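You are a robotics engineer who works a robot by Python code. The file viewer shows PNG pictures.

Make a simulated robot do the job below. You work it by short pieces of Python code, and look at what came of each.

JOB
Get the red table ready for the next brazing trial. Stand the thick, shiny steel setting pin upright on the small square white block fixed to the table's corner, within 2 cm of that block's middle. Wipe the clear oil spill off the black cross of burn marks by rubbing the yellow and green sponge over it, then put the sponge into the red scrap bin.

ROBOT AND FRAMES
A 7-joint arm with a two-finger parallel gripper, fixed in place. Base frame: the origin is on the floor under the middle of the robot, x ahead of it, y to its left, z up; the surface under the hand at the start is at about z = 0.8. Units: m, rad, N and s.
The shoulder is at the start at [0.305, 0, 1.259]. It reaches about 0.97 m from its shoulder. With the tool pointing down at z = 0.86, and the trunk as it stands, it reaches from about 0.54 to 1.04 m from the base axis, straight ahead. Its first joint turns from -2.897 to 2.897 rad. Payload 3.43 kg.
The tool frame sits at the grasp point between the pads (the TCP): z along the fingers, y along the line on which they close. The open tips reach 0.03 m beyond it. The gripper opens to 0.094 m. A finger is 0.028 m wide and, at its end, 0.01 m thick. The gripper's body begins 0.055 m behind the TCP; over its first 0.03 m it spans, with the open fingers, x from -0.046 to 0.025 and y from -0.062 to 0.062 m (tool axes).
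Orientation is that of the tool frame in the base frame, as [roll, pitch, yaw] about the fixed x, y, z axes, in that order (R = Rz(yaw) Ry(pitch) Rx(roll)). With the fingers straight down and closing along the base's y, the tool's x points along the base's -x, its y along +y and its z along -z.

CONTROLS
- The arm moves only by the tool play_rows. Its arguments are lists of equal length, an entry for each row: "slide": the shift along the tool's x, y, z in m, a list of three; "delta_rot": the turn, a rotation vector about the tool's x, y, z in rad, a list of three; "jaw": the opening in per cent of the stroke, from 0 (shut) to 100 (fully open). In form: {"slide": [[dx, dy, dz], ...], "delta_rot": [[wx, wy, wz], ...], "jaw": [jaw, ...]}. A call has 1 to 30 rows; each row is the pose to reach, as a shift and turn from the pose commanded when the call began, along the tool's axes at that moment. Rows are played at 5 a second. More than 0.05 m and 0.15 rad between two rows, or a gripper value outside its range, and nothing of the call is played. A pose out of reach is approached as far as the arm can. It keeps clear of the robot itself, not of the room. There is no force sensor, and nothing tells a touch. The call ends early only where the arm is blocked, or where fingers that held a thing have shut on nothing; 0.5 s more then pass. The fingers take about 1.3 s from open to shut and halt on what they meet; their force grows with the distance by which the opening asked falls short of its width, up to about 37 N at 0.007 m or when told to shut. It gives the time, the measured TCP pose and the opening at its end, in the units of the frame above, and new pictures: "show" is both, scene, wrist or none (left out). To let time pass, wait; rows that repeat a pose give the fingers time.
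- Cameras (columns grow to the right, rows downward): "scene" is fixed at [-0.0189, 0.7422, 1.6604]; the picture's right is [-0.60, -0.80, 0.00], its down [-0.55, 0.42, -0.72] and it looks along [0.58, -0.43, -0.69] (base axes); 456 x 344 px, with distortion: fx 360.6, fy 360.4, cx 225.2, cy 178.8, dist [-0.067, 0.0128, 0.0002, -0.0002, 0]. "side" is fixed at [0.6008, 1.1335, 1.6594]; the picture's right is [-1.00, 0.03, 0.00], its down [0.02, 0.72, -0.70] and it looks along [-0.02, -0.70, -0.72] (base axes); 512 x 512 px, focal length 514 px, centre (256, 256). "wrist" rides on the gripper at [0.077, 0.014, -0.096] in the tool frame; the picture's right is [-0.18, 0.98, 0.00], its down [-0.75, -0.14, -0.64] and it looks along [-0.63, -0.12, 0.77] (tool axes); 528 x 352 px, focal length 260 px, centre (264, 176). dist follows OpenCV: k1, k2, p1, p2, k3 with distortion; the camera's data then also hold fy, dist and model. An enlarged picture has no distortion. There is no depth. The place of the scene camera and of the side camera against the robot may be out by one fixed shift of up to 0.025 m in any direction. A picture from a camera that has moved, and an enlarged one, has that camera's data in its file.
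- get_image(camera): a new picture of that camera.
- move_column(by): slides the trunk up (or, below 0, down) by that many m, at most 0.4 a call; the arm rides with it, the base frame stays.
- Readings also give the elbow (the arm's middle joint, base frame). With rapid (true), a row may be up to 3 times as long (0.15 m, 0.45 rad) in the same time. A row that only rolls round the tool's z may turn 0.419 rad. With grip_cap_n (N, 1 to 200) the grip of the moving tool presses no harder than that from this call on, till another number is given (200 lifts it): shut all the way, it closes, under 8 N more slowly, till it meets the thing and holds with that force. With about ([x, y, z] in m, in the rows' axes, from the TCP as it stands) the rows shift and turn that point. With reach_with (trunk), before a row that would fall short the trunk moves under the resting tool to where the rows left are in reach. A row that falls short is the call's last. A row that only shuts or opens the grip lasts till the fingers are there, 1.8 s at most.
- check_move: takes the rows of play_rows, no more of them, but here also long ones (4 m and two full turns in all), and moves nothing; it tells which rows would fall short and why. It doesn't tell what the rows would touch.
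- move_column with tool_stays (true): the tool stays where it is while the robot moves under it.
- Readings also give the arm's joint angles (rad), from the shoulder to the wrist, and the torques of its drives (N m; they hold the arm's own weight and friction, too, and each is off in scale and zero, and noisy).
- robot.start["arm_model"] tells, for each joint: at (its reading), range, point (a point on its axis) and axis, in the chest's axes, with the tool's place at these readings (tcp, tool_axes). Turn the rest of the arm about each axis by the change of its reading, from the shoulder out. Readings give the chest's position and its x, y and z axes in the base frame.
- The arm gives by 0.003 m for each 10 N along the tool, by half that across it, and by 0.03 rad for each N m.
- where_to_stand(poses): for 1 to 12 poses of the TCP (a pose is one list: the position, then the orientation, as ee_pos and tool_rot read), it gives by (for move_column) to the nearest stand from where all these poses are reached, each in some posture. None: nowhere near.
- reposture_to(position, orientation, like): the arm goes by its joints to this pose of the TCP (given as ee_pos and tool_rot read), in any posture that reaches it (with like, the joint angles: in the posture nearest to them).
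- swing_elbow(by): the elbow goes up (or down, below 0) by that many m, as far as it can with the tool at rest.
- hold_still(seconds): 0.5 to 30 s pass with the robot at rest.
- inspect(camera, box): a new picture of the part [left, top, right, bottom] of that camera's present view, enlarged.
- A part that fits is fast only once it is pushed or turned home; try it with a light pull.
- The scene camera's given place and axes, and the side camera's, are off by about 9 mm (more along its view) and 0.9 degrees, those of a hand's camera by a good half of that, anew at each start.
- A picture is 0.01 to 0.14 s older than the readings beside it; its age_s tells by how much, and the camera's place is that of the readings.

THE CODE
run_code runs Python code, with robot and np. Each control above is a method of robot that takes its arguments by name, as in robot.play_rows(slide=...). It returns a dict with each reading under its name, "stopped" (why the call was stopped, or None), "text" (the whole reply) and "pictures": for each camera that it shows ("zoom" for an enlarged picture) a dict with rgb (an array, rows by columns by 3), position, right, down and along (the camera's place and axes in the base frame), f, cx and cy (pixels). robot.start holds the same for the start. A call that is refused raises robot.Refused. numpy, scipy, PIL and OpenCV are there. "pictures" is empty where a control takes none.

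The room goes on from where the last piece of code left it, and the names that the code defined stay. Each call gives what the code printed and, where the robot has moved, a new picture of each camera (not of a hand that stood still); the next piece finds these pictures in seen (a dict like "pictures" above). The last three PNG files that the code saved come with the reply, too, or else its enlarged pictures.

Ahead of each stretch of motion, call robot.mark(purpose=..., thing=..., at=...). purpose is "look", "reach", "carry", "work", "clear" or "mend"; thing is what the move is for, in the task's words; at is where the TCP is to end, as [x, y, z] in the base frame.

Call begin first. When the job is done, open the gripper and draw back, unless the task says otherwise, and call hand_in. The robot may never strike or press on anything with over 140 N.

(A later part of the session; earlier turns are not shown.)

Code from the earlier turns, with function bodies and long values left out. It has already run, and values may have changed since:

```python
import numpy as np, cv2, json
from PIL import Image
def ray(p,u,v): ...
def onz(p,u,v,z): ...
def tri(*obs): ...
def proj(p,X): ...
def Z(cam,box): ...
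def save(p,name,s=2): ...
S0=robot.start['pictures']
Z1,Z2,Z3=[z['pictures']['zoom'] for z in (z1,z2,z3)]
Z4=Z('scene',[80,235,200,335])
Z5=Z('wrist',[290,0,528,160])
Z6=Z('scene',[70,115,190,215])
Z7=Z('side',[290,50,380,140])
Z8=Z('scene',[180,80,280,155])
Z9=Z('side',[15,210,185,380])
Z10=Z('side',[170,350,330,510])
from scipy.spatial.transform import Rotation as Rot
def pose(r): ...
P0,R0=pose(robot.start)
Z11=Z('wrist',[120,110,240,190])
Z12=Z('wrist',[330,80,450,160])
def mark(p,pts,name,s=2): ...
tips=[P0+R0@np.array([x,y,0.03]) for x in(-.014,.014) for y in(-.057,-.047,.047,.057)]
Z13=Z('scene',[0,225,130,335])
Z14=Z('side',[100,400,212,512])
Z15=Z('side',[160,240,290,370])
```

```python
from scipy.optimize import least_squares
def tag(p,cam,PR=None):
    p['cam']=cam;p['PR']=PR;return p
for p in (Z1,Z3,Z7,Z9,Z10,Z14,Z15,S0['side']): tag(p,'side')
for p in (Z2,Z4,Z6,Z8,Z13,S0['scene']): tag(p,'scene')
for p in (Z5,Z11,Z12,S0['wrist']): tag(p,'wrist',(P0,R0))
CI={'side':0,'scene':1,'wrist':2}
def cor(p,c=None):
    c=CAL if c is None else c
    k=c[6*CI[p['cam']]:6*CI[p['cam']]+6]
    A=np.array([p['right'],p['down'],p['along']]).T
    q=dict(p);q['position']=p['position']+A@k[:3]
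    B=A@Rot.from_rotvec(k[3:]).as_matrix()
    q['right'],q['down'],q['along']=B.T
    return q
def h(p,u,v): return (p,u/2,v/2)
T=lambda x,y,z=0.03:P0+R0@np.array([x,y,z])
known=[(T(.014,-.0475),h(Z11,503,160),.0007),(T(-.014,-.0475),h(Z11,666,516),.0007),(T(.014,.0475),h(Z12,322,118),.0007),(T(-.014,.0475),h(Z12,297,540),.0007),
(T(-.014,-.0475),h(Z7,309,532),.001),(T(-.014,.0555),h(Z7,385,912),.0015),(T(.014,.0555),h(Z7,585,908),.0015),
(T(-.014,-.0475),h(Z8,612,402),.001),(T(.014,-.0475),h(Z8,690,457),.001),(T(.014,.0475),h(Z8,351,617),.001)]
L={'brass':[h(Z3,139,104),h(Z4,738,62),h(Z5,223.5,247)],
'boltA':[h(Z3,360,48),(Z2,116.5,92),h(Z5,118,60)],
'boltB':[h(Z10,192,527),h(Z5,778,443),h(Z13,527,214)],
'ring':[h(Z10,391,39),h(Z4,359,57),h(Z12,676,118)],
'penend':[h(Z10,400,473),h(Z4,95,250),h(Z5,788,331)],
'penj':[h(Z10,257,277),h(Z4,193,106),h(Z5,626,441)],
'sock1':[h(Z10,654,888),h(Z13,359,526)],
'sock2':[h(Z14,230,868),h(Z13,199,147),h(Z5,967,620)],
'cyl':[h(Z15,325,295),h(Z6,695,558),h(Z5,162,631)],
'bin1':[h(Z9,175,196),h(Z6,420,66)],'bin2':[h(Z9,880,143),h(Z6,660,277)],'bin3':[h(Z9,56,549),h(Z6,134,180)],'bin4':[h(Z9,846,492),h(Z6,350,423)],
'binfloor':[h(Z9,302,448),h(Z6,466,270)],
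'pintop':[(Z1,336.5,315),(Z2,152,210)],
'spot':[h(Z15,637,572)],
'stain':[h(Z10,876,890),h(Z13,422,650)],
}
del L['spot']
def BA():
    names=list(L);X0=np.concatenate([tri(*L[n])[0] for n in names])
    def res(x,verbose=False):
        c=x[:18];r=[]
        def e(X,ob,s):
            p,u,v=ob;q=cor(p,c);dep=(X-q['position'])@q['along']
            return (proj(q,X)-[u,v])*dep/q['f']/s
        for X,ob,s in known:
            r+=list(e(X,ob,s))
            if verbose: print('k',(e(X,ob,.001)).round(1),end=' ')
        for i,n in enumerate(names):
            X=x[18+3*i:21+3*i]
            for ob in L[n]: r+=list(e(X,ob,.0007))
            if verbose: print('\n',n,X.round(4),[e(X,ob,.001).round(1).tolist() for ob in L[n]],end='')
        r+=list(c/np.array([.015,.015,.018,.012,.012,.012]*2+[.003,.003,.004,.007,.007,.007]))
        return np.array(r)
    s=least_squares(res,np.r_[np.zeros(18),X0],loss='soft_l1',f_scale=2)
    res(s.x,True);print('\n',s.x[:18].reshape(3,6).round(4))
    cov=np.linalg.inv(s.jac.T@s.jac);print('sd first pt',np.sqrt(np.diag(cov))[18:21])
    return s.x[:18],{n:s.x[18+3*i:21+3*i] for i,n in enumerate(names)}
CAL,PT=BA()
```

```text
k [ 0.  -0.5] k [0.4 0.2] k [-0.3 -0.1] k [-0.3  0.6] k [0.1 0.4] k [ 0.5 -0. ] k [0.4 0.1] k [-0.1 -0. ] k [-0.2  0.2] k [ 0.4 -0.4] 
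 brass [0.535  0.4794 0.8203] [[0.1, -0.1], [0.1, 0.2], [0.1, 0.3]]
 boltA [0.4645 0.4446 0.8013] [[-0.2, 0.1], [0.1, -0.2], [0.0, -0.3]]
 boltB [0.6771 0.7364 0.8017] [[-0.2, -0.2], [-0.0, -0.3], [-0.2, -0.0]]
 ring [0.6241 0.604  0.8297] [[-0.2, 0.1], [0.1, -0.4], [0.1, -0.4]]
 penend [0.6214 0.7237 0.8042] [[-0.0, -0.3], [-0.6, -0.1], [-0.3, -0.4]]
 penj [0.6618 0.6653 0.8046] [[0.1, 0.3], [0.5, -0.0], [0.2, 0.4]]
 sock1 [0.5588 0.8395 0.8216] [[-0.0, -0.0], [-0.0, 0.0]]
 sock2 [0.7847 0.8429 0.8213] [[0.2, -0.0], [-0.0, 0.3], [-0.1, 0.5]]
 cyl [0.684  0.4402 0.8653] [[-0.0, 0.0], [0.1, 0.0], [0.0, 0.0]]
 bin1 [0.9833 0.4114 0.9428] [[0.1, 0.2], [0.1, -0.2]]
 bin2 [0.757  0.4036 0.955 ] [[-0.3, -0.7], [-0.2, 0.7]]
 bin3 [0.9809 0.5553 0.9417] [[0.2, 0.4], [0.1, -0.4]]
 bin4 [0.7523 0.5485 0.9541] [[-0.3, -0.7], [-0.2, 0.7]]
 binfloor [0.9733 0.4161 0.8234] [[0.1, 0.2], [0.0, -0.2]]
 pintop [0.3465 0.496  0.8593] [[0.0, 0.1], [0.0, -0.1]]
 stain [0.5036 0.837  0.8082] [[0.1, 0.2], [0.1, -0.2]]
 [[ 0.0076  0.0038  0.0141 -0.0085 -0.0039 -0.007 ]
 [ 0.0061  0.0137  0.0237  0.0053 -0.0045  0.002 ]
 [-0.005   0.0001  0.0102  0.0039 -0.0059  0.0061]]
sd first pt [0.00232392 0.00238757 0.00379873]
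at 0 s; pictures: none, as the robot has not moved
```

```python
def ctri(*obs): return tri(*[(cor(p),u,v) for p,u,v in obs])
def conz(ob,z): return onz(cor(ob[0]),ob[1],ob[2],z).round(4)
print('blk',[ctri((Z1,*a),(Z2,*b)) for a,b in [((152,97),(294,55)),((328,94),(374,139)),((370,264),(252,229)),((180,270),(174,134))]])
print('pin top L,R',conz((Z1,294,315),.859),conz((Z1,379,315),.859))
print('flange',conz((Z1,268,392),.803),conz((Z1,365,398),.803),conz((Z1,320,433),.801), conz((Z2,122,256),.803),conz((Z2,186,256),.803))
# sponge top corners (extrapolated)
sp=[ctri(h(Z10,*a),h(Z4,*b)) for a,b in [((677,167),(342,252)),((905,157),(423,375)),((950,478),(188,527)),((704,489),(106,396))]]
print(sp)
print('sponge bottom',conz(h(Z10,820,531),.8),conz(h(Z4,320,490),.8))
spill=np.array([conz(h(Z3,*a),.8005) for a in [(350,340),(375,303),(425,281),(480,295),(540,318),(580,370),(602,420),(590,475),(550,514),(490,526),(440,517),(400,470),(375,400)]])
print(spill,spill.mean(0))
print('cross ends',[conz(h(Z3,*a),.8) for a in [(238,180),(805,590),(160,540),(725,290)]])
print('elbow etc', robot.start['elbow'])
def Rdown(yaw): return Rot.from_euler('z',yaw).as_matrix()@np.diag([-1.,1,-1])
def rows(path,P,R):
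    return dict(slide=[(R.T@(np.array(p)-P)).tolist() for p,_,_ in path],delta_rot=[Rot.from_matrix(R.T@r).as_rotvec().tolist() for _,r,_ in path],jaw=[float(j) for _,_,j in path])
for yaw in (0,np.pi/2,-np.pi/2,np.pi/4):
    Rr=Rdown(yaw)
    path=[([.3465,.496,.95],Rr,100),([.3465,.496,.845],Rr,100),([.3465,.496,.90],Rr,100),([.357,.386,.90],Rr,100),([.357,.386,.87],Rr,100),([.357,.386,.97],Rr,100),([.51,.70,.92],Rr,100),([.51,.70,.835],Rr,100),([.44,.57,.835],Rr,100),([.44,.57,1.03],Rr,100),([.86,.48,1.03],Rr,100),([.86,.48,.9],Rr,100)]
    print(yaw,robot.check_move(**rows(path,P0,R0))['text'])
```

```text
blk [(array([0.3999, 0.3342, 0.8257]), [0.0003, 0.0003]), (array([0.3152, 0.3344, 0.8255]), [0.0006, 0.0006]), (array([0.3145, 0.4401, 0.8237]), [0.0015, 0.0015]), (array([0.4007, 0.4398, 0.8231]), [0.0003, 0.0003])]
pin top L,R [0.3644 0.4952 0.859 ] [0.3285 0.4961 0.859 ]
flange [0.367  0.4933 0.803 ] [0.3249 0.4976 0.803 ] [0.3474 0.5144 0.801 ] [0.3578 0.5135 0.803 ] [0.3329 0.4802 0.803 ]
[(array([0.5434, 0.6487, 0.831 ]), [0.0002, 0.0002]), (array([0.479 , 0.6468, 0.8303]), [0.0004, 0.0004]), (array([0.4768, 0.739 , 0.8267]), [0.0007, 0.0007]), (array([0.5411, 0.7425, 0.829 ]), [0.0003, 0.0003])]
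sponge bottom [0.5091 0.7411 0.8   ] [0.4782 0.6945 0.8   ]
[[0.4774 0.5515 0.8005]
 [0.469  0.5388 0.8005]
 [0.4536 0.5314 0.8005]
 [0.4381 0.5368 0.8005]
 [0.4217 0.5452 0.8005]
 [0.4125 0.5633 0.8005]
 [0.4086 0.5802 0.8005]
 [0.4146 0.5981 0.8005]
 [0.4274 0.6103 0.8005]
 [0.4445 0.6137 0.8005]
 [0.458  0.6105 0.8005]
 [0.4675 0.5952 0.8005]
 [0.4722 0.572  0.8005]] [0.44346923 0.57284615 0.8005    ]
cross ends [array([0.5056, 0.4931, 0.8   ]), array([0.361 , 0.6354, 0.8   ]), array([0.5358, 0.6155, 0.8   ]), array([0.3663, 0.5364, 0.8   ])]
elbow etc [0.6886, 0.1124, 1.3301]
0 would fall short: row 7, 8, 9 (row 7: the arm would meet the robot's body; short by 0.092 m and 0.0 rad; another posture of the arm reaches the last pose; with reach_with the robot looks for a place from which the rows are in reach)
1.5707963267948966 would fall short: row 7, 8, 9, 11, 12 (row 7: the arm would meet the robot's body; short by 0.094 m and 0.0 rad; another posture of the arm reaches the last pose; with reach_with the robot looks for a place from which the rows are in reach)
-1.5707963267948966 would fall short: row 7, 8, 9 (row 7: the arm would meet the robot's body; short by 0.097 m and 0.0 rad; another posture of the arm reaches the last pose; with reach_with the robot looks for a place from which the rows are in reach)
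0.7853981633974483 would fall short: row 7, 8, 9 (row 7: the arm would meet the robot's body; short by 0.092 m and 0.0 rad; another posture of the arm reaches the last pose; with reach_with the robot looks for a place from which the rows are in reach)
at 0 s; pictures: scene, wrist, side
```

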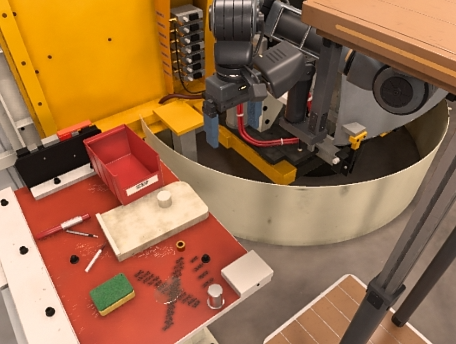

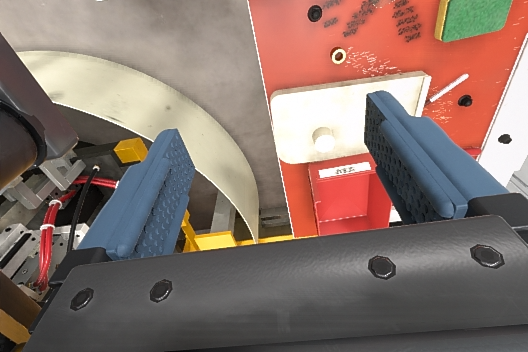

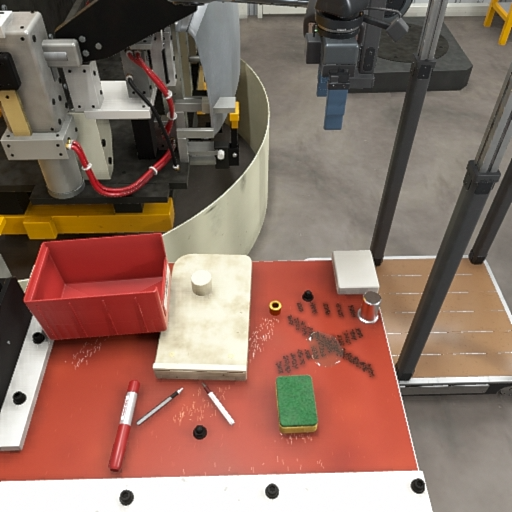

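```python
def eul(R): return Rot.from_matrix(R).as_euler('xyz').tolist()
for yaw in (0,np.pi/2,-np.pi/2):
    Rr=Rdown(yaw)
    ps=[[.3465,.496,.845],[.357,.386,.87],[.357,.386,.97],[.51,.70,.92],[.51,.70,.835],[.44,.57,.835],[.86,.48,1.03],[.86,.48,.9]]
    r=robot.where_to_stand(poses=[p+eul(Rr) for p in ps]);print(yaw,r['text'])
    for p in ps:
        print('  ',p,robot.check_move(**rows([(p,Rr,100)],P0,R0))['text'])
print(r.keys())
save(S0['side'],'a.png',2)
```

```text
0 by: None
   [0.3465, 0.496, 0.845] every row is in reach
   [0.357, 0.386, 0.87] would fall short: row 1 (row 1: the arm would meet the robot's body; short by 0.286 m and 0.0 rad; another posture of the arm reaches the last pose; with reach_with the robot looks for a place from which the rows are in reach)
   [0.357, 0.386, 0.97] would fall short: row 1 (row 1: the arm would meet the robot's body; short by 0.203 m and 0.0 rad; another posture of the arm reaches the last pose; with reach_with the robot looks for a place from which the rows are in reach)
   [0.51, 0.7, 0.92] would fall short: row 1 (row 1: the arm would meet the robot's body; short by 0.092 m and 0.0 rad; no clear posture reaches the last pose from here; it does with the tool turned by [0.192, -0.192, 0.0] rad about the base axes; with reach_with the robot looks for a place from which the rows are in reach)
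   [0.51, 0.7, 0.835] would fall short: row 1 (row 1: the arm would meet the robot's body; short by 0.116 m and 0.0 rad; no clear posture reaches the last pose from here; it does with the tool turned by [0.524, 0.0, 0.0] rad about the base axes; with reach_with the robot looks for a place from which the rows are in reach)
   [0.44, 0.57, 0.835] every row is in reach
   [0.86, 0.48, 1.03] every row is in reach
   [0.86, 0.48, 0.9] every row is in reach
1.5707963267948966 by: None
   [0.3465, 0.496, 0.845] every row is in reach
   [0.357, 0.386, 0.87] would fall short: row 1 (row 1: the arm would meet the robot's body; short by 0.299 m and 1.274 rad; another posture of the arm reaches the last pose; with reach_with the robot looks for a place from which the rows are in reach)
   [0.357, 0.386, 0.97] would fall short: row 1 (row 1: the arm would meet the robot's body; short by 0.205 m and 1.187 rad; another posture of the arm reaches the last pose; with reach_with the robot looks for a place from which the rows are in reach)
   [0.51, 0.7, 0.92] would fall short: row 1 (row 1: the arm would meet the robot's body; short by 0.092 m and 0.314 rad; no clear posture reaches the last pose from here; it does with the tool turned by [0.262, 0.0, 0.0] rad about the base axes; with reach_with the robot looks for a place from which the rows are in reach)
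   [0.51, 0.7, 0.835] would fall short: row 1 (row 1: the arm would meet the robot's body; short by 0.116 m and 0.349 rad; no clear posture reaches the last pose from here; it does with the tool turned by [0.524, 0.0, 0.0] rad about the base axes; with reach_with the robot looks for a place from which the rows are in reach)
   [0.44, 0.57, 0.835] every row is in reach
   [0.86, 0.48, 1.03] would fall short: row 1 (row 1: joint 7 at its end (1 is at the shoulder); short by 0.083 m and 0.279 rad; another posture of the arm reaches the last pose; with reach_with the robot looks for a place from which the rows are in reach)
   [0.86, 0.48, 0.9] would fall short: row 1 (row 1: joint 7 at its end (1 is at the shoulder); short by 0.097 m and 0.279 rad; another posture of the arm reaches the last pose; with reach_with the robot looks for a place from which the rows are in reach)
-1.5707963267948966 by: None
   [0.3465, 0.496, 0.845] every row is in reach
   [0.357, 0.386, 0.87] would fall short: row 1 (row 1: the arm would meet the robot's body; short by 0.299 m and 1.274 rad; another posture of the arm reaches the last pose; with reach_with the robot looks for a place from which the rows are in reach)
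   [0.357, 0.386, 0.97] would fall short: row 1 (row 1: the arm would meet the robot's body; short by 0.178 m and 1.03 rad; another posture of the arm reaches the last pose; with reach_with the robot looks for a place from which the rows are in reach)
   [0.51, 0.7, 0.92] would fall short: row 1 (row 1: the arm would meet the robot's body; short by 0.092 m and 0.314 rad; no clear posture reaches the last pose from here; it does with the tool turned by [0.524, 0.0, 0.0] rad about the base axes; with reach_with the robot looks for a place from which the rows are in reach)
   [0.51, 0.7, 0.835] would fall short: row 1 (row 1: the arm would meet the robot's body; short by 0.116 m and 0.349 rad; no clear posture reaches the last pose from here; it does with the tool turned by [0.524, 0.0, 0.0] rad about the base axes; with reach_with the robot looks for a place from which the rows are in reach)
   [0.44, 0.57, 0.835] every row is in reach
   [0.86, 0.48, 1.03] every row is in reach
   [0.86, 0.48, 0.9] every row is in reach
dict_keys(['stopped', 'text', 'by', 'pictures'])
at 0 s; pictures: scene, wrist, side, a.png
```

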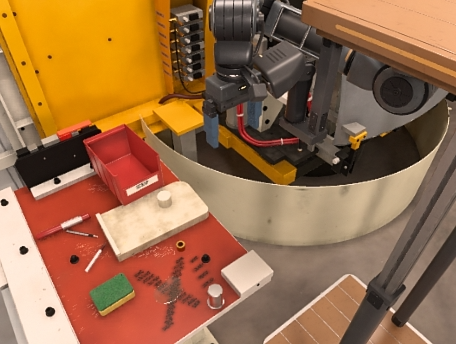

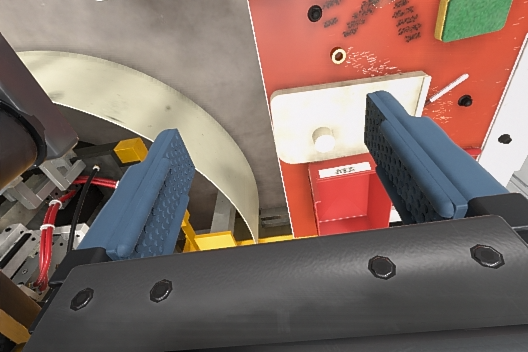

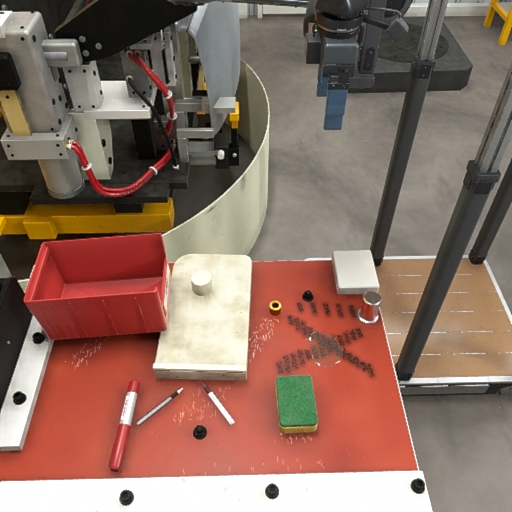

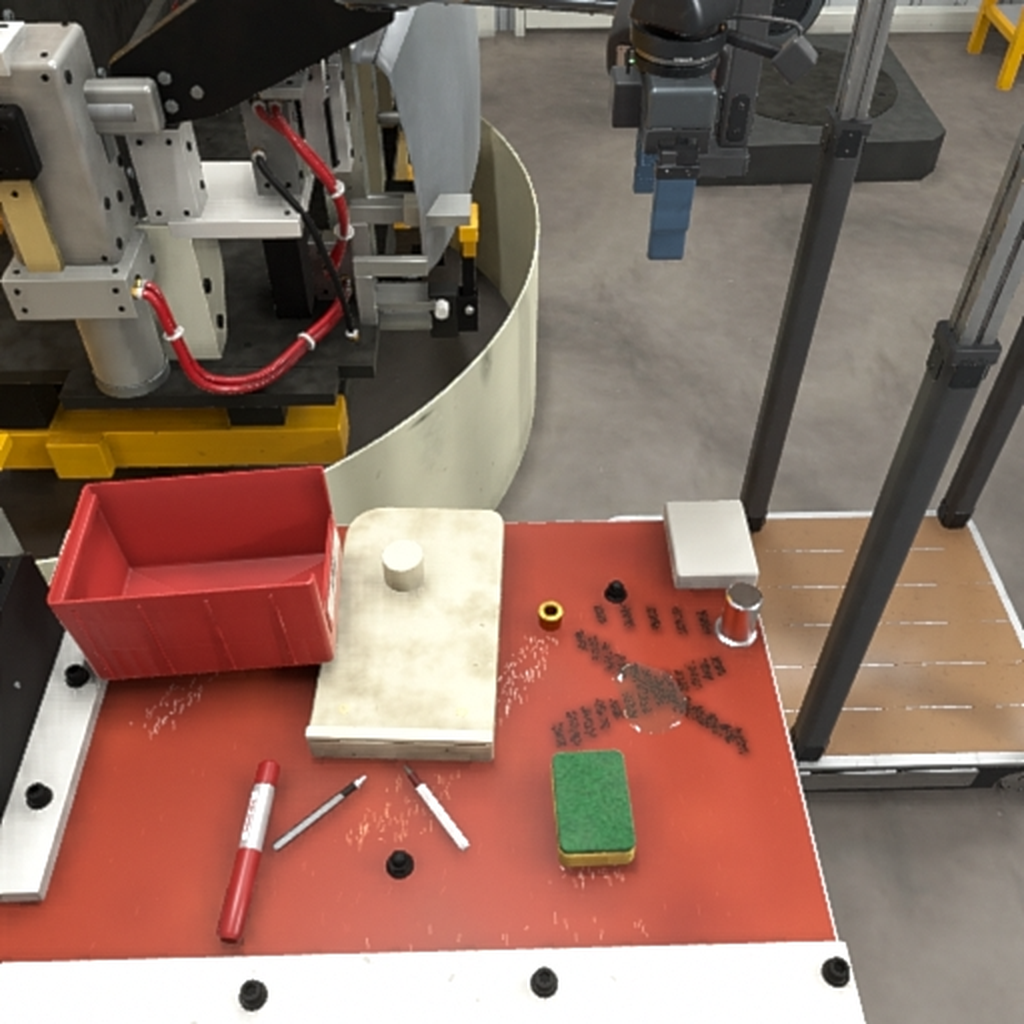

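```python
sd=lambda u,v:(S0['side'],u/2,v/2); sc=lambda u,v:(S0['scene'],u/3,v/3)
for n,a,b in [('tie1',(175,332),(722,345)),('tie2',(305,343),(847,423)),('tie3',(343,232),(928,295)),('greyplate',(450,208),(1062,380)),('yellowend',(345,398),(888,505)),('bracket',(745,152),(950,405))]:
    print(n,ctri(sd(*a),sc(*b)))
def Rt(yaw,tx,ty=0): return Rot.from_rotvec([tx,ty,0]).as_matrix()@Rdown(yaw)
d=np.radians
for t in (0,10,15,20,25,30,35):
    Rr=Rt(-np.pi/2,d(t))
    print(t,[robot.where_to_stand(poses=[p+eul(Rr)])['by'] for p in ([.51,.695,.835],[.51,.685,.835],[.51,.67,.90],[.443,.55,.835])])
for yaw in (0,-45,-90):
    print(yaw,[robot.where_to_stand(poses=[p+eul(Rdown(d(yaw)))])['by'] for p in ([.3465,.496,.845],[.357,.386,.87],[.357,.386,.95])])
r=robot.check_move(**rows([([.3465,.496,.95],R0,100)],P0,R0));print({k:v for k,v in r.items() if k!='pictures'})
```

```text
tie1 (array([ 1.07  , -0.1616,  0.7025]), [0.0, 0.0])
tie2 (array([ 0.9038, -0.2817,  0.5931]), [0.0041, 0.0041])
tie3 (array([ 0.824 , -0.3169,  0.8154]), [0.0339, 0.0339])
greyplate (array([ 0.656 , -0.4413,  0.749 ]), [0.0039, 0.0039])
yellowend (array([ 0.8671, -0.3703,  0.3983]), [0.0046, 0.0046])
bracket (array([0.3517, 0.2252, 1.1852]), [0.0026, 0.0026])
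0 [None, -0.2, -0.1, 0.0]
10 [-0.2, -0.2, -0.1, 0.0]
15 [-0.2, -0.2, -0.1, 0.0]
20 [-0.2, -0.2, -0.1, 0.0]
25 [-0.2, -0.2, -0.1, 0.0]
30 [-0.2, -0.2, -0.1, 0.0]
35 [-0.2, -0.2, -0.1, 0.0]
0 [0.0, 0.0, 0.0]
-45 [0.0, 0.0, 0.0]
-90 [0.0, 0.0, 0.0]
{'stopped': None, 'text': 'every row is in reach', 'every row is in reach': ''}
at 0 s; pictures: scene, wrist, side
```

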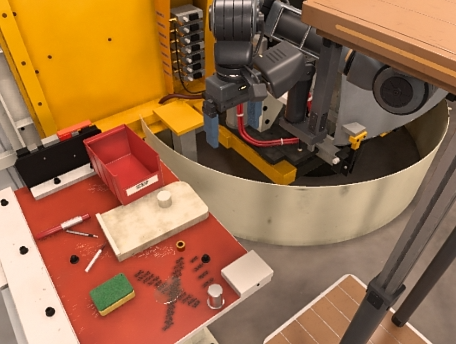

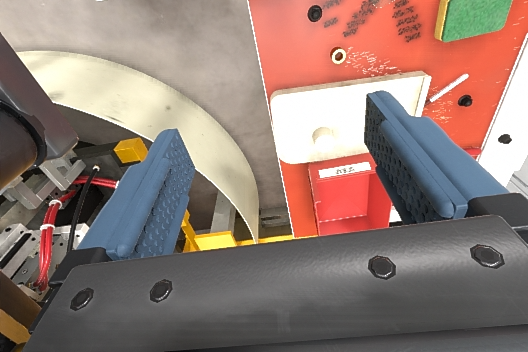

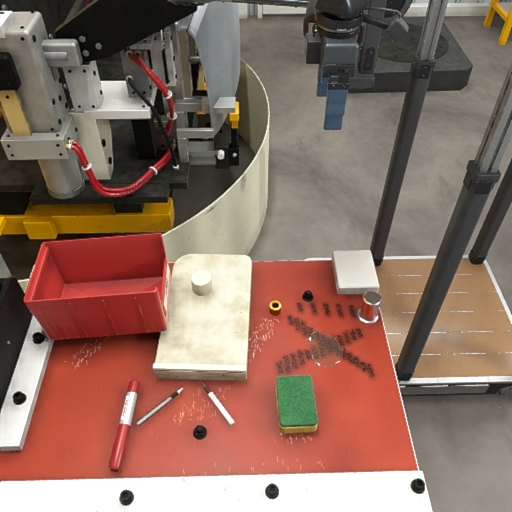

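```python
def chk(path,P=P0,R=R0):
    t=robot.check_move(**rows(path,P,R))['text'];return t.replace('; with reach_with the robot looks for a place from which the rows are in reach','')
for dz in (0,.1,.15,.2):
  for t in (0,10,20,30,35):
    Rs=Rt(-np.pi/2,d(t));Rp=Rdown(d(-45))
    up=lambda p:[p[0],p[1],p[2]+dz]
    path=[([.3465,.496,.97],Rp,100),([.3465,.496,.85],Rp,100),([.3465,.496,.90],Rp,100),([.357,.386,.90],Rp,100),([.357,.386,.87],Rp,100),([.357,.386,.95],Rp,100),
     (up([.44,.55,.95]),Rt(d(-70),d(t/2)),100),(up([.51,.68,.92]),Rs,100),(up([.51,.695,.835]),Rs,100),(up([.44,.54,.835]),Rs,100),(up([.44,.57,1.03]),Rs,100),(up([.86,.48,1.03]),Rs,100),(up([.86,.48,.88]),Rs,100)]
    print(dz,t,chk(path))
```

```text
0 0 would fall short: row 8, 9, 10 (row 8: the arm would meet the robot's body; short by 0.068 m and 0.157 rad; another posture of the arm reaches the last pose)
0 10 would fall short: row 8, 9, 10 (row 8: the arm would meet the robot's body; short by 0.027 m and 0.07 rad; another posture of the arm reaches the last pose)
0 20 would fall short: row 9 (row 9: the arm would meet the robot's body; short by 0.054 m and 0.0 rad; another posture of the arm reaches the last pose)
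0 30 every row is in reach
0 35 every row is in reach
0.1 0 would fall short: row 8, 9, 10 (row 8: the arm would meet the robot's body; short by 0.059 m and 0.14 rad; another posture of the arm reaches the last pose)
0.1 10 would fall short: row 8, 9 (row 8: the arm would meet the robot's body; short by 0.013 m and 0.035 rad; another posture of the arm reaches the last pose)
0.1 20 every row is in reach
0.1 30 every row is in reach
0.1 35 every row is in reach
0.15 0 would fall short: row 8, 9, 10 (row 8: the arm would meet the robot's body; short by 0.059 m and 0.14 rad; another posture of the arm reaches the last pose)
0.15 10 would fall short: row 8, 9 (row 8: the arm would meet the robot's body; short by 0.013 m and 0.035 rad; another posture of the arm reaches the last pose)
0.15 20 every row is in reach
0.15 30 every row is in reach
0.15 35 every row is in reach
0.2 0 would fall short: row 8, 9, 10 (row 8: the arm would meet the robot's body; short by 0.063 m and 0.14 rad; another posture of the arm reaches the last pose)
0.2 10 would fall short: row 8, 9 (row 8: the arm would meet the robot's body; short by 0.016 m and 0.035 rad; another posture of the arm reaches the last pose)
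0.2 20 every row is in reach
0.2 30 every row is in reach
0.2 35 every row is in reach
at 0 s; pictures: scene, wrist, side
```

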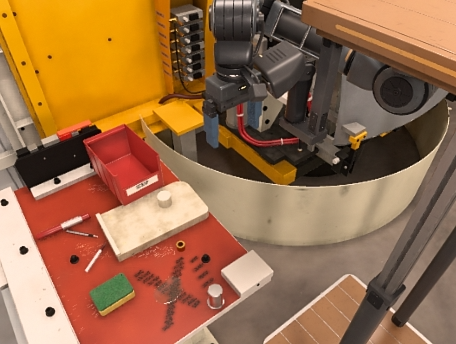

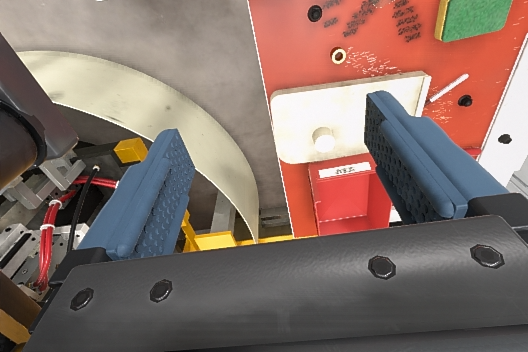

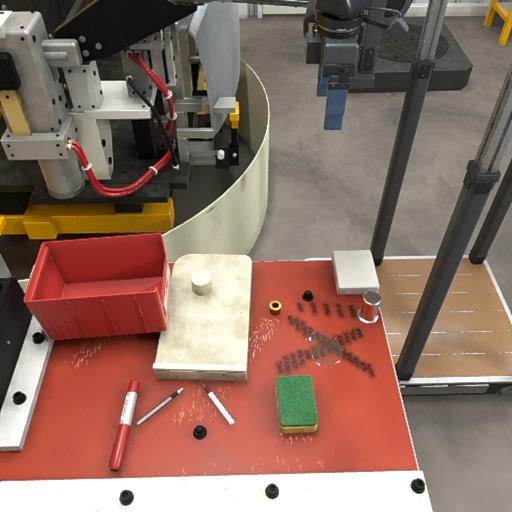

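```python
from scipy.spatial.transform import Slerp
from scipy.ndimage import gaussian_filter1d
CP,CR,CJ=P0.copy(),R0.copy(),100.
def plan(wps,v=0.04,w=0.13,blend=0.0,ramp=2.5,start=None):
    """smooth rows through waypoints (pos,R,jaw); v,w: top step per row; blend: corner rounding (m)"""
    W=[start or (CP,CR,CJ)]+[(np.array(p,float),r,j) for p,r,j in wps]
    seg=[max(np.linalg.norm(b[0]-a[0])/v,Rot.from_matrix(a[1].T@b[1]).magnitude()/w,1e-3) for a,b in zip(W,W[1:])]
    s=np.r_[0,np.cumsum(seg)];S=s[-1];N=2001;g=np.linspace(0,S,N)
    pos=np.array([np.interp(g,s,[x[0][k] for x in W]) for k in range(3)]).T
    rv=(Rot.from_matrix(W[0][1]).inv()*Slerp(s,Rot.from_matrix([x[1] for x in W]))(np.clip(g,0,S))).as_rotvec()
    D=np.c_[pos,rv,np.interp(g,s,[x[2] for x in W])]
    if blend>0:
        E=np.r_[2*D[0]-D[:0:-1],D,2*D[-1]-D[-2::-1]]
        D=gaussian_filter1d(E,blend/v/S*(N-1),axis=0)[N-1:2*N-1]
    n=max(int(np.ceil(S+ramp)),2);t=np.linspace(0,n,N);rr=min(ramp,n/2)
    vel=np.minimum(1,np.minimum(t,n-t)/rr);u=np.cumsum(vel);u/=u[-1]
    out=[]
    for k in range(1,n+1):
        x=D[int(round(np.interp(k,t,u)*(N-1)))]
        out.append((x[:3],W[0][1]@Rot.from_rotvec(x[3:6]).as_matrix(),float(np.clip(x[6],0,100))))
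    return out
LOG=[]
def play(path,**kw):
    global CP,CR,CJ,last
    last=robot.play_rows(**rows(path,CP,CR),**kw)
    print(last['text'])
    if last['stopped'] is None: CP,CR,CJ=np.array(path[-1][0]),path[-1][1],path[-1][2]
    else: print('STOPPED',last['stopped'])
    P,R=pose(last);print('cmd',CP.round(4),'err',(P-CP).round(4),Rot.from_matrix(R@CR.T).as_rotvec().round(4))
    LOG.append((CP.copy(),CR.copy(),last));return last
Rp=Rdown(-np.pi/2);Rs=Rt(-np.pi/2,d(30))
path=plan([([.3465,.496,.94],Rp,100)])
rest=[([.3465,.496,.85],Rp,100),([.3465,.496,.90],Rp,100),([.357,.387,.90],Rp,100),([.357,.387,.87],Rp,100),([.357,.387,.95],Rp,100),([.51,.65,.91],Rs,100),([.51,.686,.838],Rs,100),([.44,.52,.835],Rs,100)]
c=chk(path+rest);print(len(path),c)
if c.startswith('every'):
    robot.mark(purpose='reach',thing='steel setting pin',at=[.3465,.496,.85])
    play(path)
```

```text
15 every row is in reach
time_s: 4.1
ee_pos: [0.3471, 0.4947, 0.9421]
tool_rot: [3.141, 0.001, 1.573]
gripper_width: 0.0941
joint angles: [-0.613, 1.478, -1.784, 1.897, -1.731, 1.403, 0.962]
joint torques: [-1.28, 21.27, 15.19, 1.76, 0.06, 0.31, -0.15]
elbow: [0.6117, 0.2626, 1.2149]
joints allow a turn about the tool's z of: [2.269, -3.84]
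trunk travel left (down, up): [-0.374, 0.116]
chest position: [0.308, 0.0005, 1.2601]
chest axes: [[1.0, 0.0, -0.0013], [0.0, 1.0, -0.0011], [0.0013, 0.0011, 1.0]]
cmd [0.3465 0.496  0.94  ] err [ 0.0006 -0.0013  0.0021] [-0.001  -0.0006  0.0022]
at 4 s; pictures: scene, wrist, side
```

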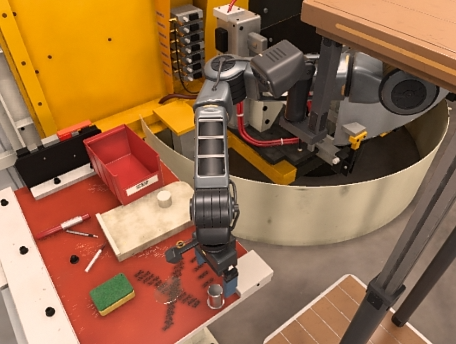

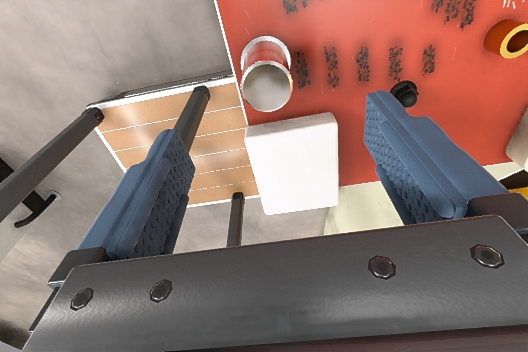

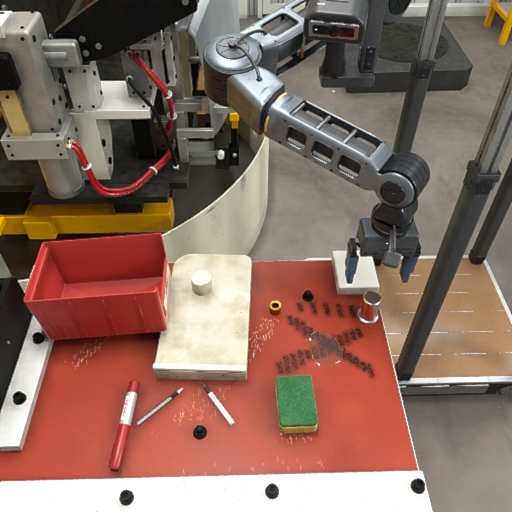

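```python
W1=tag(Z('wrist',[200,20,350,120]),'wrist');W2=tag(Z('wrist',[228,10,528,220]),'wrist');Z16=tag(Z('side',[325,225,425,325]),'side')
P1,R1=pose(last)
print(W1['position'],CP+CR@np.array([.077,.014,-.096]),W1['right'],W1['along'])
blk=[[.400,.334,.825],[.315,.334,.825],[.315,.440,.825],[.400,.440,.825]]
tips=[CP+CR@np.array([x,y,0.03]) for x in(-.014,.014) for y in(-.0475,.0475)]
pts=[PT['pintop'],[.3465,.496,.80],PT['brass'],PT['boltA']]+blk+tips
mark(cor(W1),pts,'a.png');mark(cor(W2),pts,'b.png');mark(cor(Z16),pts,'c.png')
```

```text
[0.3618 0.5725 1.0382] [0.3605 0.573  1.036 ] [ 0.9833 -0.1822  0.0013] [-0.1159 -0.6311 -0.767 ]
at 4 s; pictures: a.png, b.png, c.png
```

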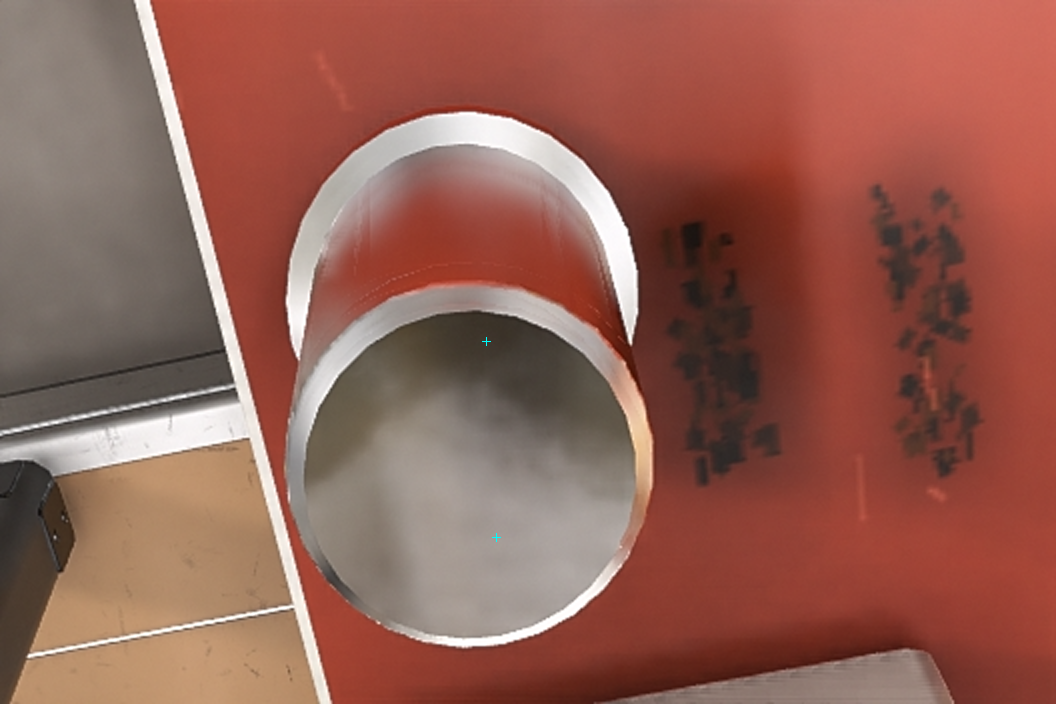

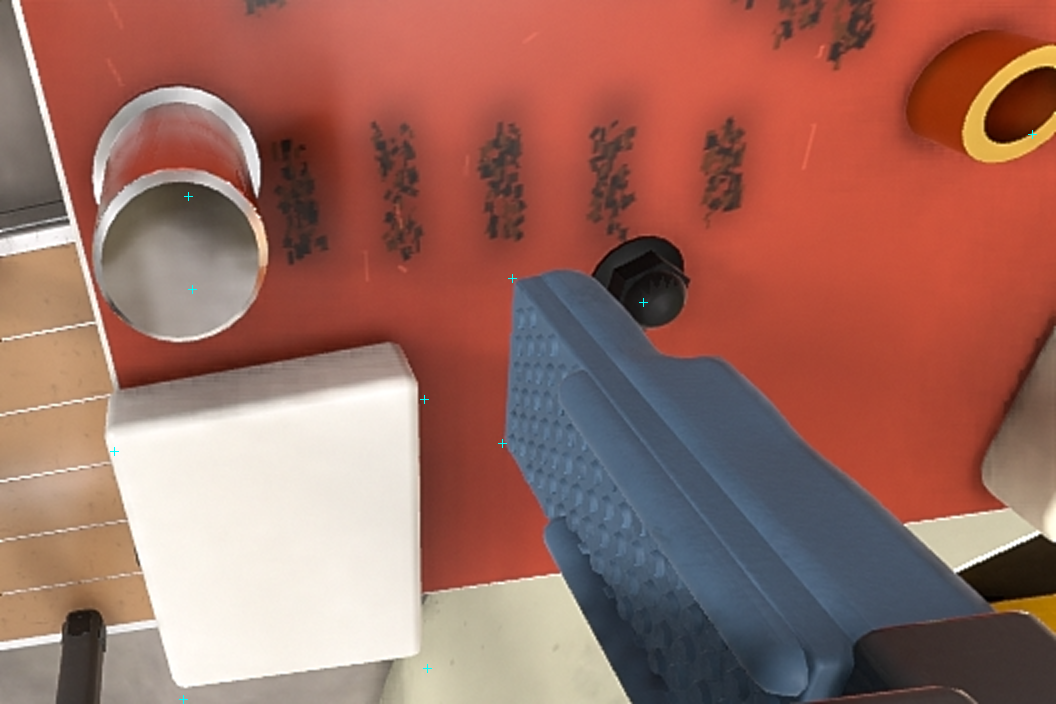

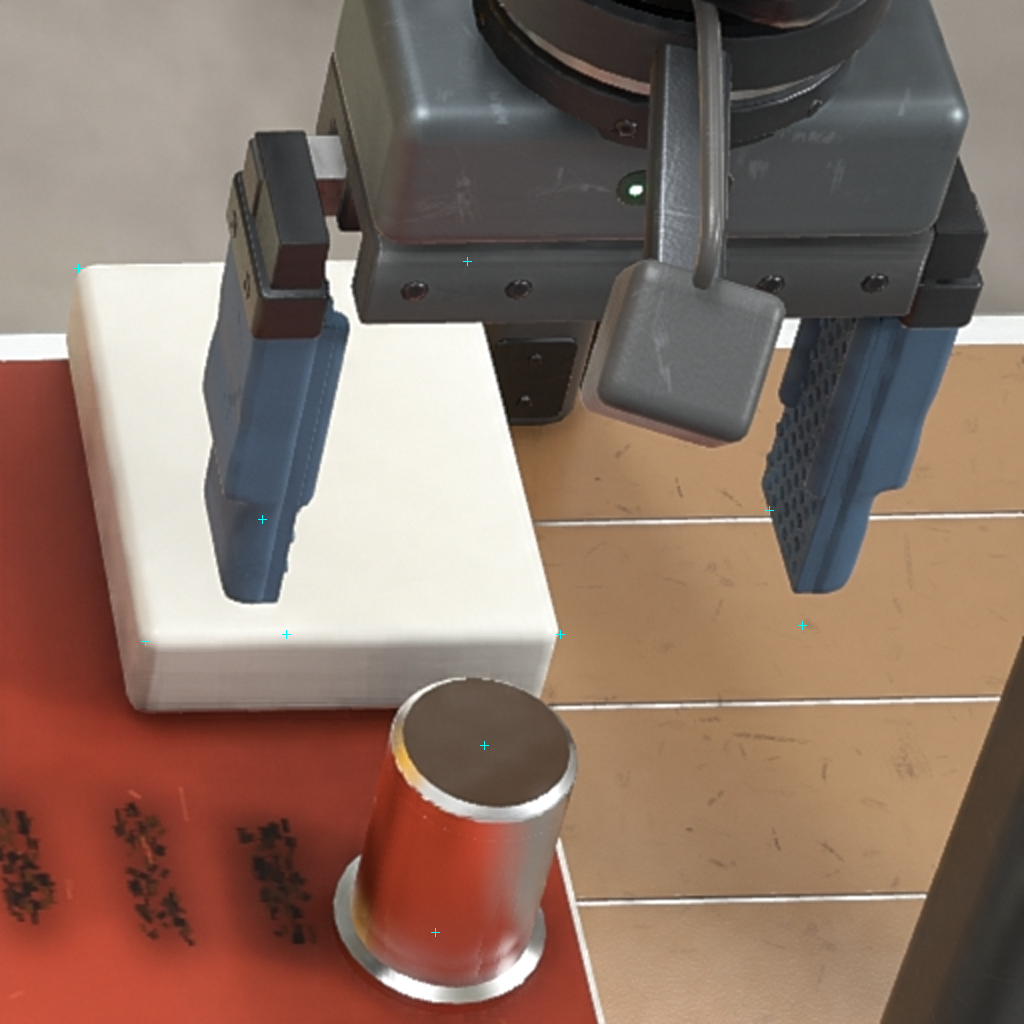

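```python
T1=lambda x,y,z=0.03:P1+R1@np.array([x,y,z])
known+=[(T1(.014,.0475),h(Z16,278,601),.001),(T1(.014,-.0475),h(Z16,793,592),.001),(T1(-.014,-.0475),h(Z16,762,484),.001)]
L['pintop'].append(h(W1,470,476))
L['boltA'].append(h(W2,638,276))
L['brass'].append(h(W2,1028,103))
L['flange']=[h(W1,462,298),h(Z16,440,915),(Z2,154,256)]
L['blk1']=[(Z1,152,97),(Z2,294,55),h(W2,422,655)]
L['blk2']=[(Z1,328,94),(Z2,374,139),h(W2,176,689)]
CAL,PT=BA()
print('blk',[ctri((Z1,*a),(Z2,*b)) for a,b in [((152,97),(294,55)),((328,94),(374,139)),((370,264),(252,229)),((180,270),(174,134))]])
print([conz(h(W2,*a),.823) for a in [(422,655),(176,689),(104,432),(420,378)]])
print('pin dia',conz(h(W1,286,470),PT['pintop'][2]-.002),conz(h(W1,654,470),PT['pintop'][2]-.002))
```

```text
k [-0.2 -0.5] k [0.3 0.2] k [-0.5 -0.6] k [-0.5  0.1] k [0.4 0.2] k [0.8 0.2] k [0.4 0.3] k [ 0.1 -0.2] k [-0.2  0. ] k [ 0.9 -0.2] k [ 0.3 -0. ] k [-0.5 -0.3] k [-0.9 -1.4] 
 brass [0.5362 0.4845 0.8187] [[-0.0, -0.1], [0.1, 0.6], [-0.0, 0.1], [0.3, 0.2]]
 boltA [0.4652 0.4499 0.7993] [[-0.4, 0.3], [-0.1, 0.1], [0.1, -0.4], [0.1, 0.7]]
 boltB [0.6797 0.7437 0.8027] [[-0.2, -0.2], [-0.1, -0.3], [-0.2, -0.0]]
 ring [0.6261 0.6099 0.8296] [[-0.3, 0.1], [0.1, -0.3], [0.1, -0.4]]
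 penend [0.6235 0.7308 0.805 ] [[-0.0, -0.3], [-0.7, -0.1], [-0.4, -0.4]]
 penj [0.6642 0.672  0.805 ] [[0.1, 0.3], [0.5, 0.0], [0.2, 0.4]]
 sock1 [0.5606 0.8473 0.8231] [[-0.0, -0.1], [-0.0, 0.1]]
 sock2 [0.7882 0.8509 0.8236] [[0.3, 0.1], [0.0, 0.2], [-0.1, 0.5]]
 cyl [0.6863 0.4446 0.864 ] [[-0.0, 0.0], [0.2, 0.2], [0.2, 0.2]]
 bin1 [0.9873 0.4154 0.9427] [[0.1, 0.2], [0.1, -0.2]]
 bin2 [0.7597 0.407  0.9543] [[-0.3, -0.7], [-0.2, 0.7]]
 bin3 [0.9851 0.5602 0.9429] [[0.2, 0.4], [0.1, -0.4]]
 bin4 [0.7552 0.5528 0.9546] [[-0.3, -0.7], [-0.2, 0.7]]
 binfloor [0.9771 0.4214 0.8228] [[0.1, 0.2], [0.0, -0.2]]
 pintop [0.346  0.5012 0.8584] [[0.1, 0.0], [-0.3, 0.4], [0.4, 0.5]]
 stain [0.5049 0.8449 0.8094] [[0.1, 0.1], [0.1, -0.1]]
 flange [0.3456 0.5017 0.8026] [[-0.3, 0.3], [0.2, 0.9], [0.0, -0.8]]
 blk1 [0.3998 0.3386 0.8238] [[0.1, -0.1], [0.0, -0.1], [-0.0, -0.2]]
 blk2 [0.3145 0.3388 0.8237] [[0.3, 0.1], [0.1, -0.4], [0.1, -0.3]]
 [[ 0.005  -0.0027  0.0042 -0.0183 -0.0026 -0.0063]
 [ 0.0108  0.0106  0.0179  0.0003 -0.012   0.008 ]
 [-0.0064  0.0006  0.0103  0.0059  0.003   0.0139]]
sd first pt [0.00070067 0.00088658 0.00154423]
blk [(array([0.3999, 0.3385, 0.8234]), [0.0001, 0.0001]), (array([0.3146, 0.3387, 0.8232]), [0.0003, 0.0003]), (array([0.3139, 0.445 , 0.822 ]), [0.0012, 0.0012]), (array([0.4007, 0.4447, 0.8215]), [0.0001, 0.0001])]
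[array([0.4   , 0.3374, 0.823 ]), array([0.3142, 0.3377, 0.823 ]), array([0.3144, 0.4453, 0.823 ]), array([0.4006, 0.4448, 0.823 ])]
pin dia [0.3284 0.505  0.8564] [0.3631 0.4981 0.8564]
at 4 s; pictures: none, as the robot has not moved
```

```python
def ony(ob,y):
    o,dd=ray(cor(ob[0]),ob[1],ob[2]);return (o+dd*(y-o[1])/dd[1]).round(4)
print('block face',ony(h(Z16,250,711),.4448),ony(h(Z16,250,641),.4448),ony(h(W2,250,366),.4448),ony(h(W2,250,408),.4448))
G=np.array([.3452,.502,.847])
robot.mark(purpose='reach',thing='steel setting pin',at=G.tolist())
path=plan([([G[0],G[1],.90],Rp,85),(G,Rp,65)],v=.025,blend=.01,ramp=2)
path+=[(G,Rp,0)]
play(path)
Z17=tag(Z('side',[325,245,425,345]),'side');save(Z17,'a.png')
```

```text
block face [0.3751 0.4448 0.7994] [0.3782 0.4448 0.8224] [0.357  0.4448 0.7995] [0.3551 0.4448 0.8231]
time_s: 6.6
ee_pos: [0.3432, 0.501, 0.8496]
tool_rot: [3.139, 0.001, 1.571]
gripper_width: 0.0356
joint angles: [-0.651, 1.354, -1.902, 1.772, -1.862, 1.302, 0.929]
joint torques: [-1.11, 22.19, 15.04, 2.79, -0.29, 0.21, -0.18]
elbow: [0.5926, 0.2637, 1.1621]
joints allow a turn about the tool's z of: [2.443, -1.571]
trunk travel left (down, up): [-0.374, 0.116]
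chest position: [0.308, 0.0006, 1.2601]
chest axes: [[1.0, 0.0, -0.0013], [0.0, 1.0, -0.0012], [0.0013, 0.0012, 1.0]]
cmd [0.3452 0.502  0.847 ] err [-0.002  -0.001   0.0026] [-0.001  -0.0026  0.0002]
at 7 s; pictures: scene, wrist, side, a.png
```

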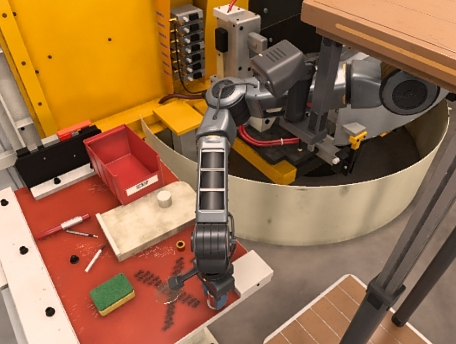

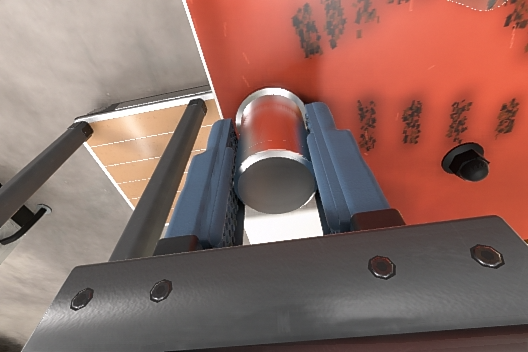

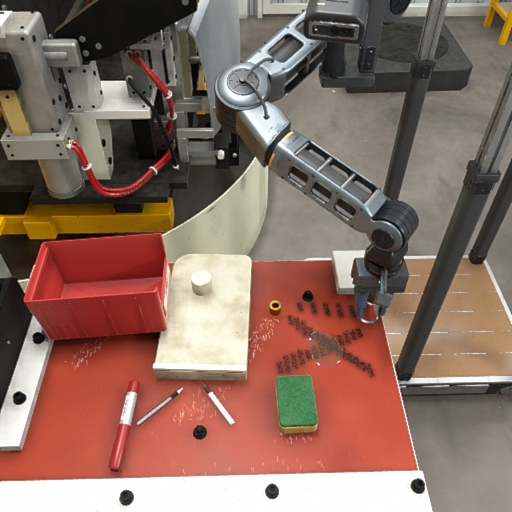

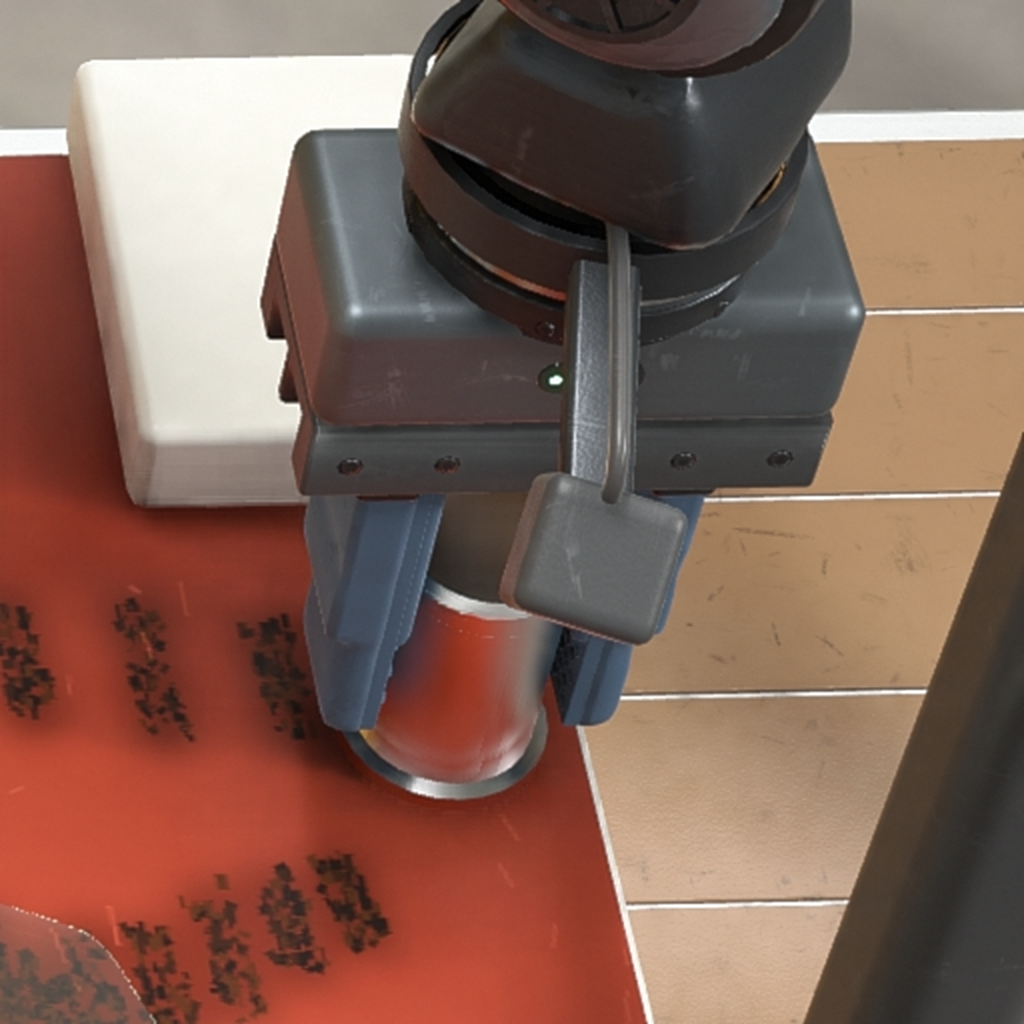

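```python
B=G+np.array([.011,-.1097,.0243])
robot.mark(purpose='carry',thing='steel setting pin',at=B.tolist())
path=plan([(G+[0,0,.052],Rp,0),(B+[0,0,.028],Rp,0),(B+[0,0,.002],Rp,0)],v=.022,blend=.012,ramp=3)+[(B,Rp,0)]
print(np.array([p for p,_,_ in path]).round(4));c=chk(path);print(c)
if c.startswith('every'):
    play(path)
    Z18=tag(Z('side',[315,215,415,315]),'side');save(Z18,'a.png');Z19=tag(Z('scene',[195,225,295,305]),'scene');save(Z19,'b.png')
```

```text
[[0.3452 0.502  0.8505]
 [0.3452 0.502  0.861 ]
 [0.3452 0.5018 0.8782]
 [0.3457 0.4971 0.8944]
 [0.3473 0.4807 0.8989]
 [0.3494 0.46   0.8991]
 [0.3515 0.4392 0.8992]
 [0.3536 0.4185 0.8992]
 [0.3554 0.4002 0.8967]
 [0.3561 0.3933 0.8862]
 [0.3562 0.3924 0.8767]
 [0.3562 0.3923 0.8733]
 [0.3562 0.3923 0.8713]]
would fall short: row 1, 2, 3, 4, 5, 6, 7, 8, 9, 10, 11, 12, 13 (row 1: the arm is stretched; short by 0.108 m and 0.401 rad; the last pose is in reach with the trunk moved by -0.2 m)
at 7 s; pictures: scene, wrist, side
```

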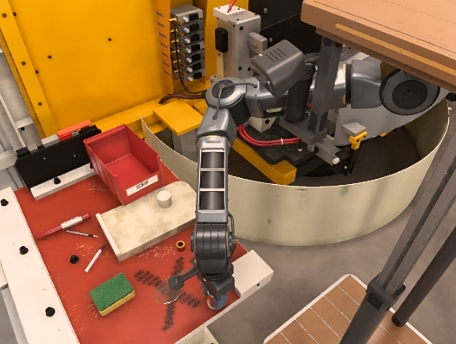

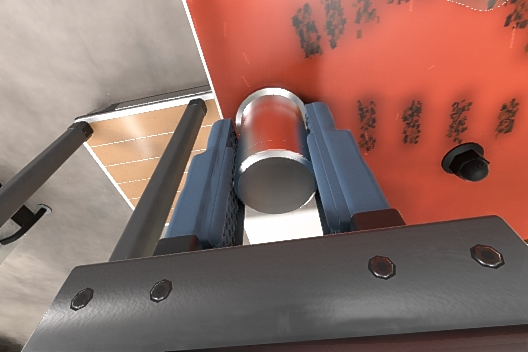

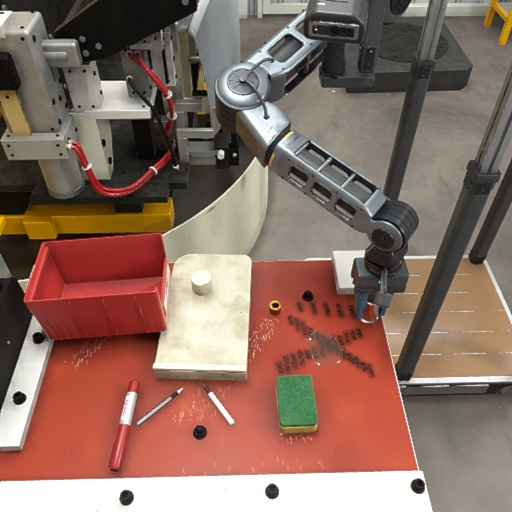

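```python
def chk(path):
    t=robot.check_move(**rows(path,CP,CR))['text'];return t.replace('; with reach_with the robot looks for a place from which the rows are in reach','')
c=chk(path);print(c)
if c.startswith('every'):
    play(path)
    Z18=tag(Z('side',[315,215,415,315]),'side');save(Z18,'a.png');Z19=tag(Z('scene',[195,225,295,305]),'scene');save(Z19,'b.png')
    W3=tag(Z('wrist',[180,30,380,180]),'wrist');save(W3,'c.png')
```

```text
every row is in reach
time_s: 9.6
ee_pos: [0.3549, 0.3932, 0.8757]
tool_rot: [3.141, -0.001, 1.571]
gripper_width: 0.0356
joint angles: [-0.449, 1.398, -1.97, 2.147, -1.944, 1.342, 1.103]
joint torques: [-0.56, 18.26, 12.98, 3.0, -0.14, 0.42, -0.17]
elbow: [0.6476, 0.2057, 1.1785]
joints allow a turn about the tool's z of: [2.269, -4.014]
trunk travel left (down, up): [-0.374, 0.116]
chest position: [0.308, 0.0002, 1.2602]
chest axes: [[1.0, -0.0001, -0.0013], [0.0001, 1.0, -0.0009], [0.0013, 0.0009, 1.0]]
cmd [0.3562 0.3923 0.8713] err [-0.0013  0.0009  0.0044] [ 0.001  -0.0006  0.0002]
at 10 s; pictures: scene, wrist, side, a.png, b.png, c.png
```

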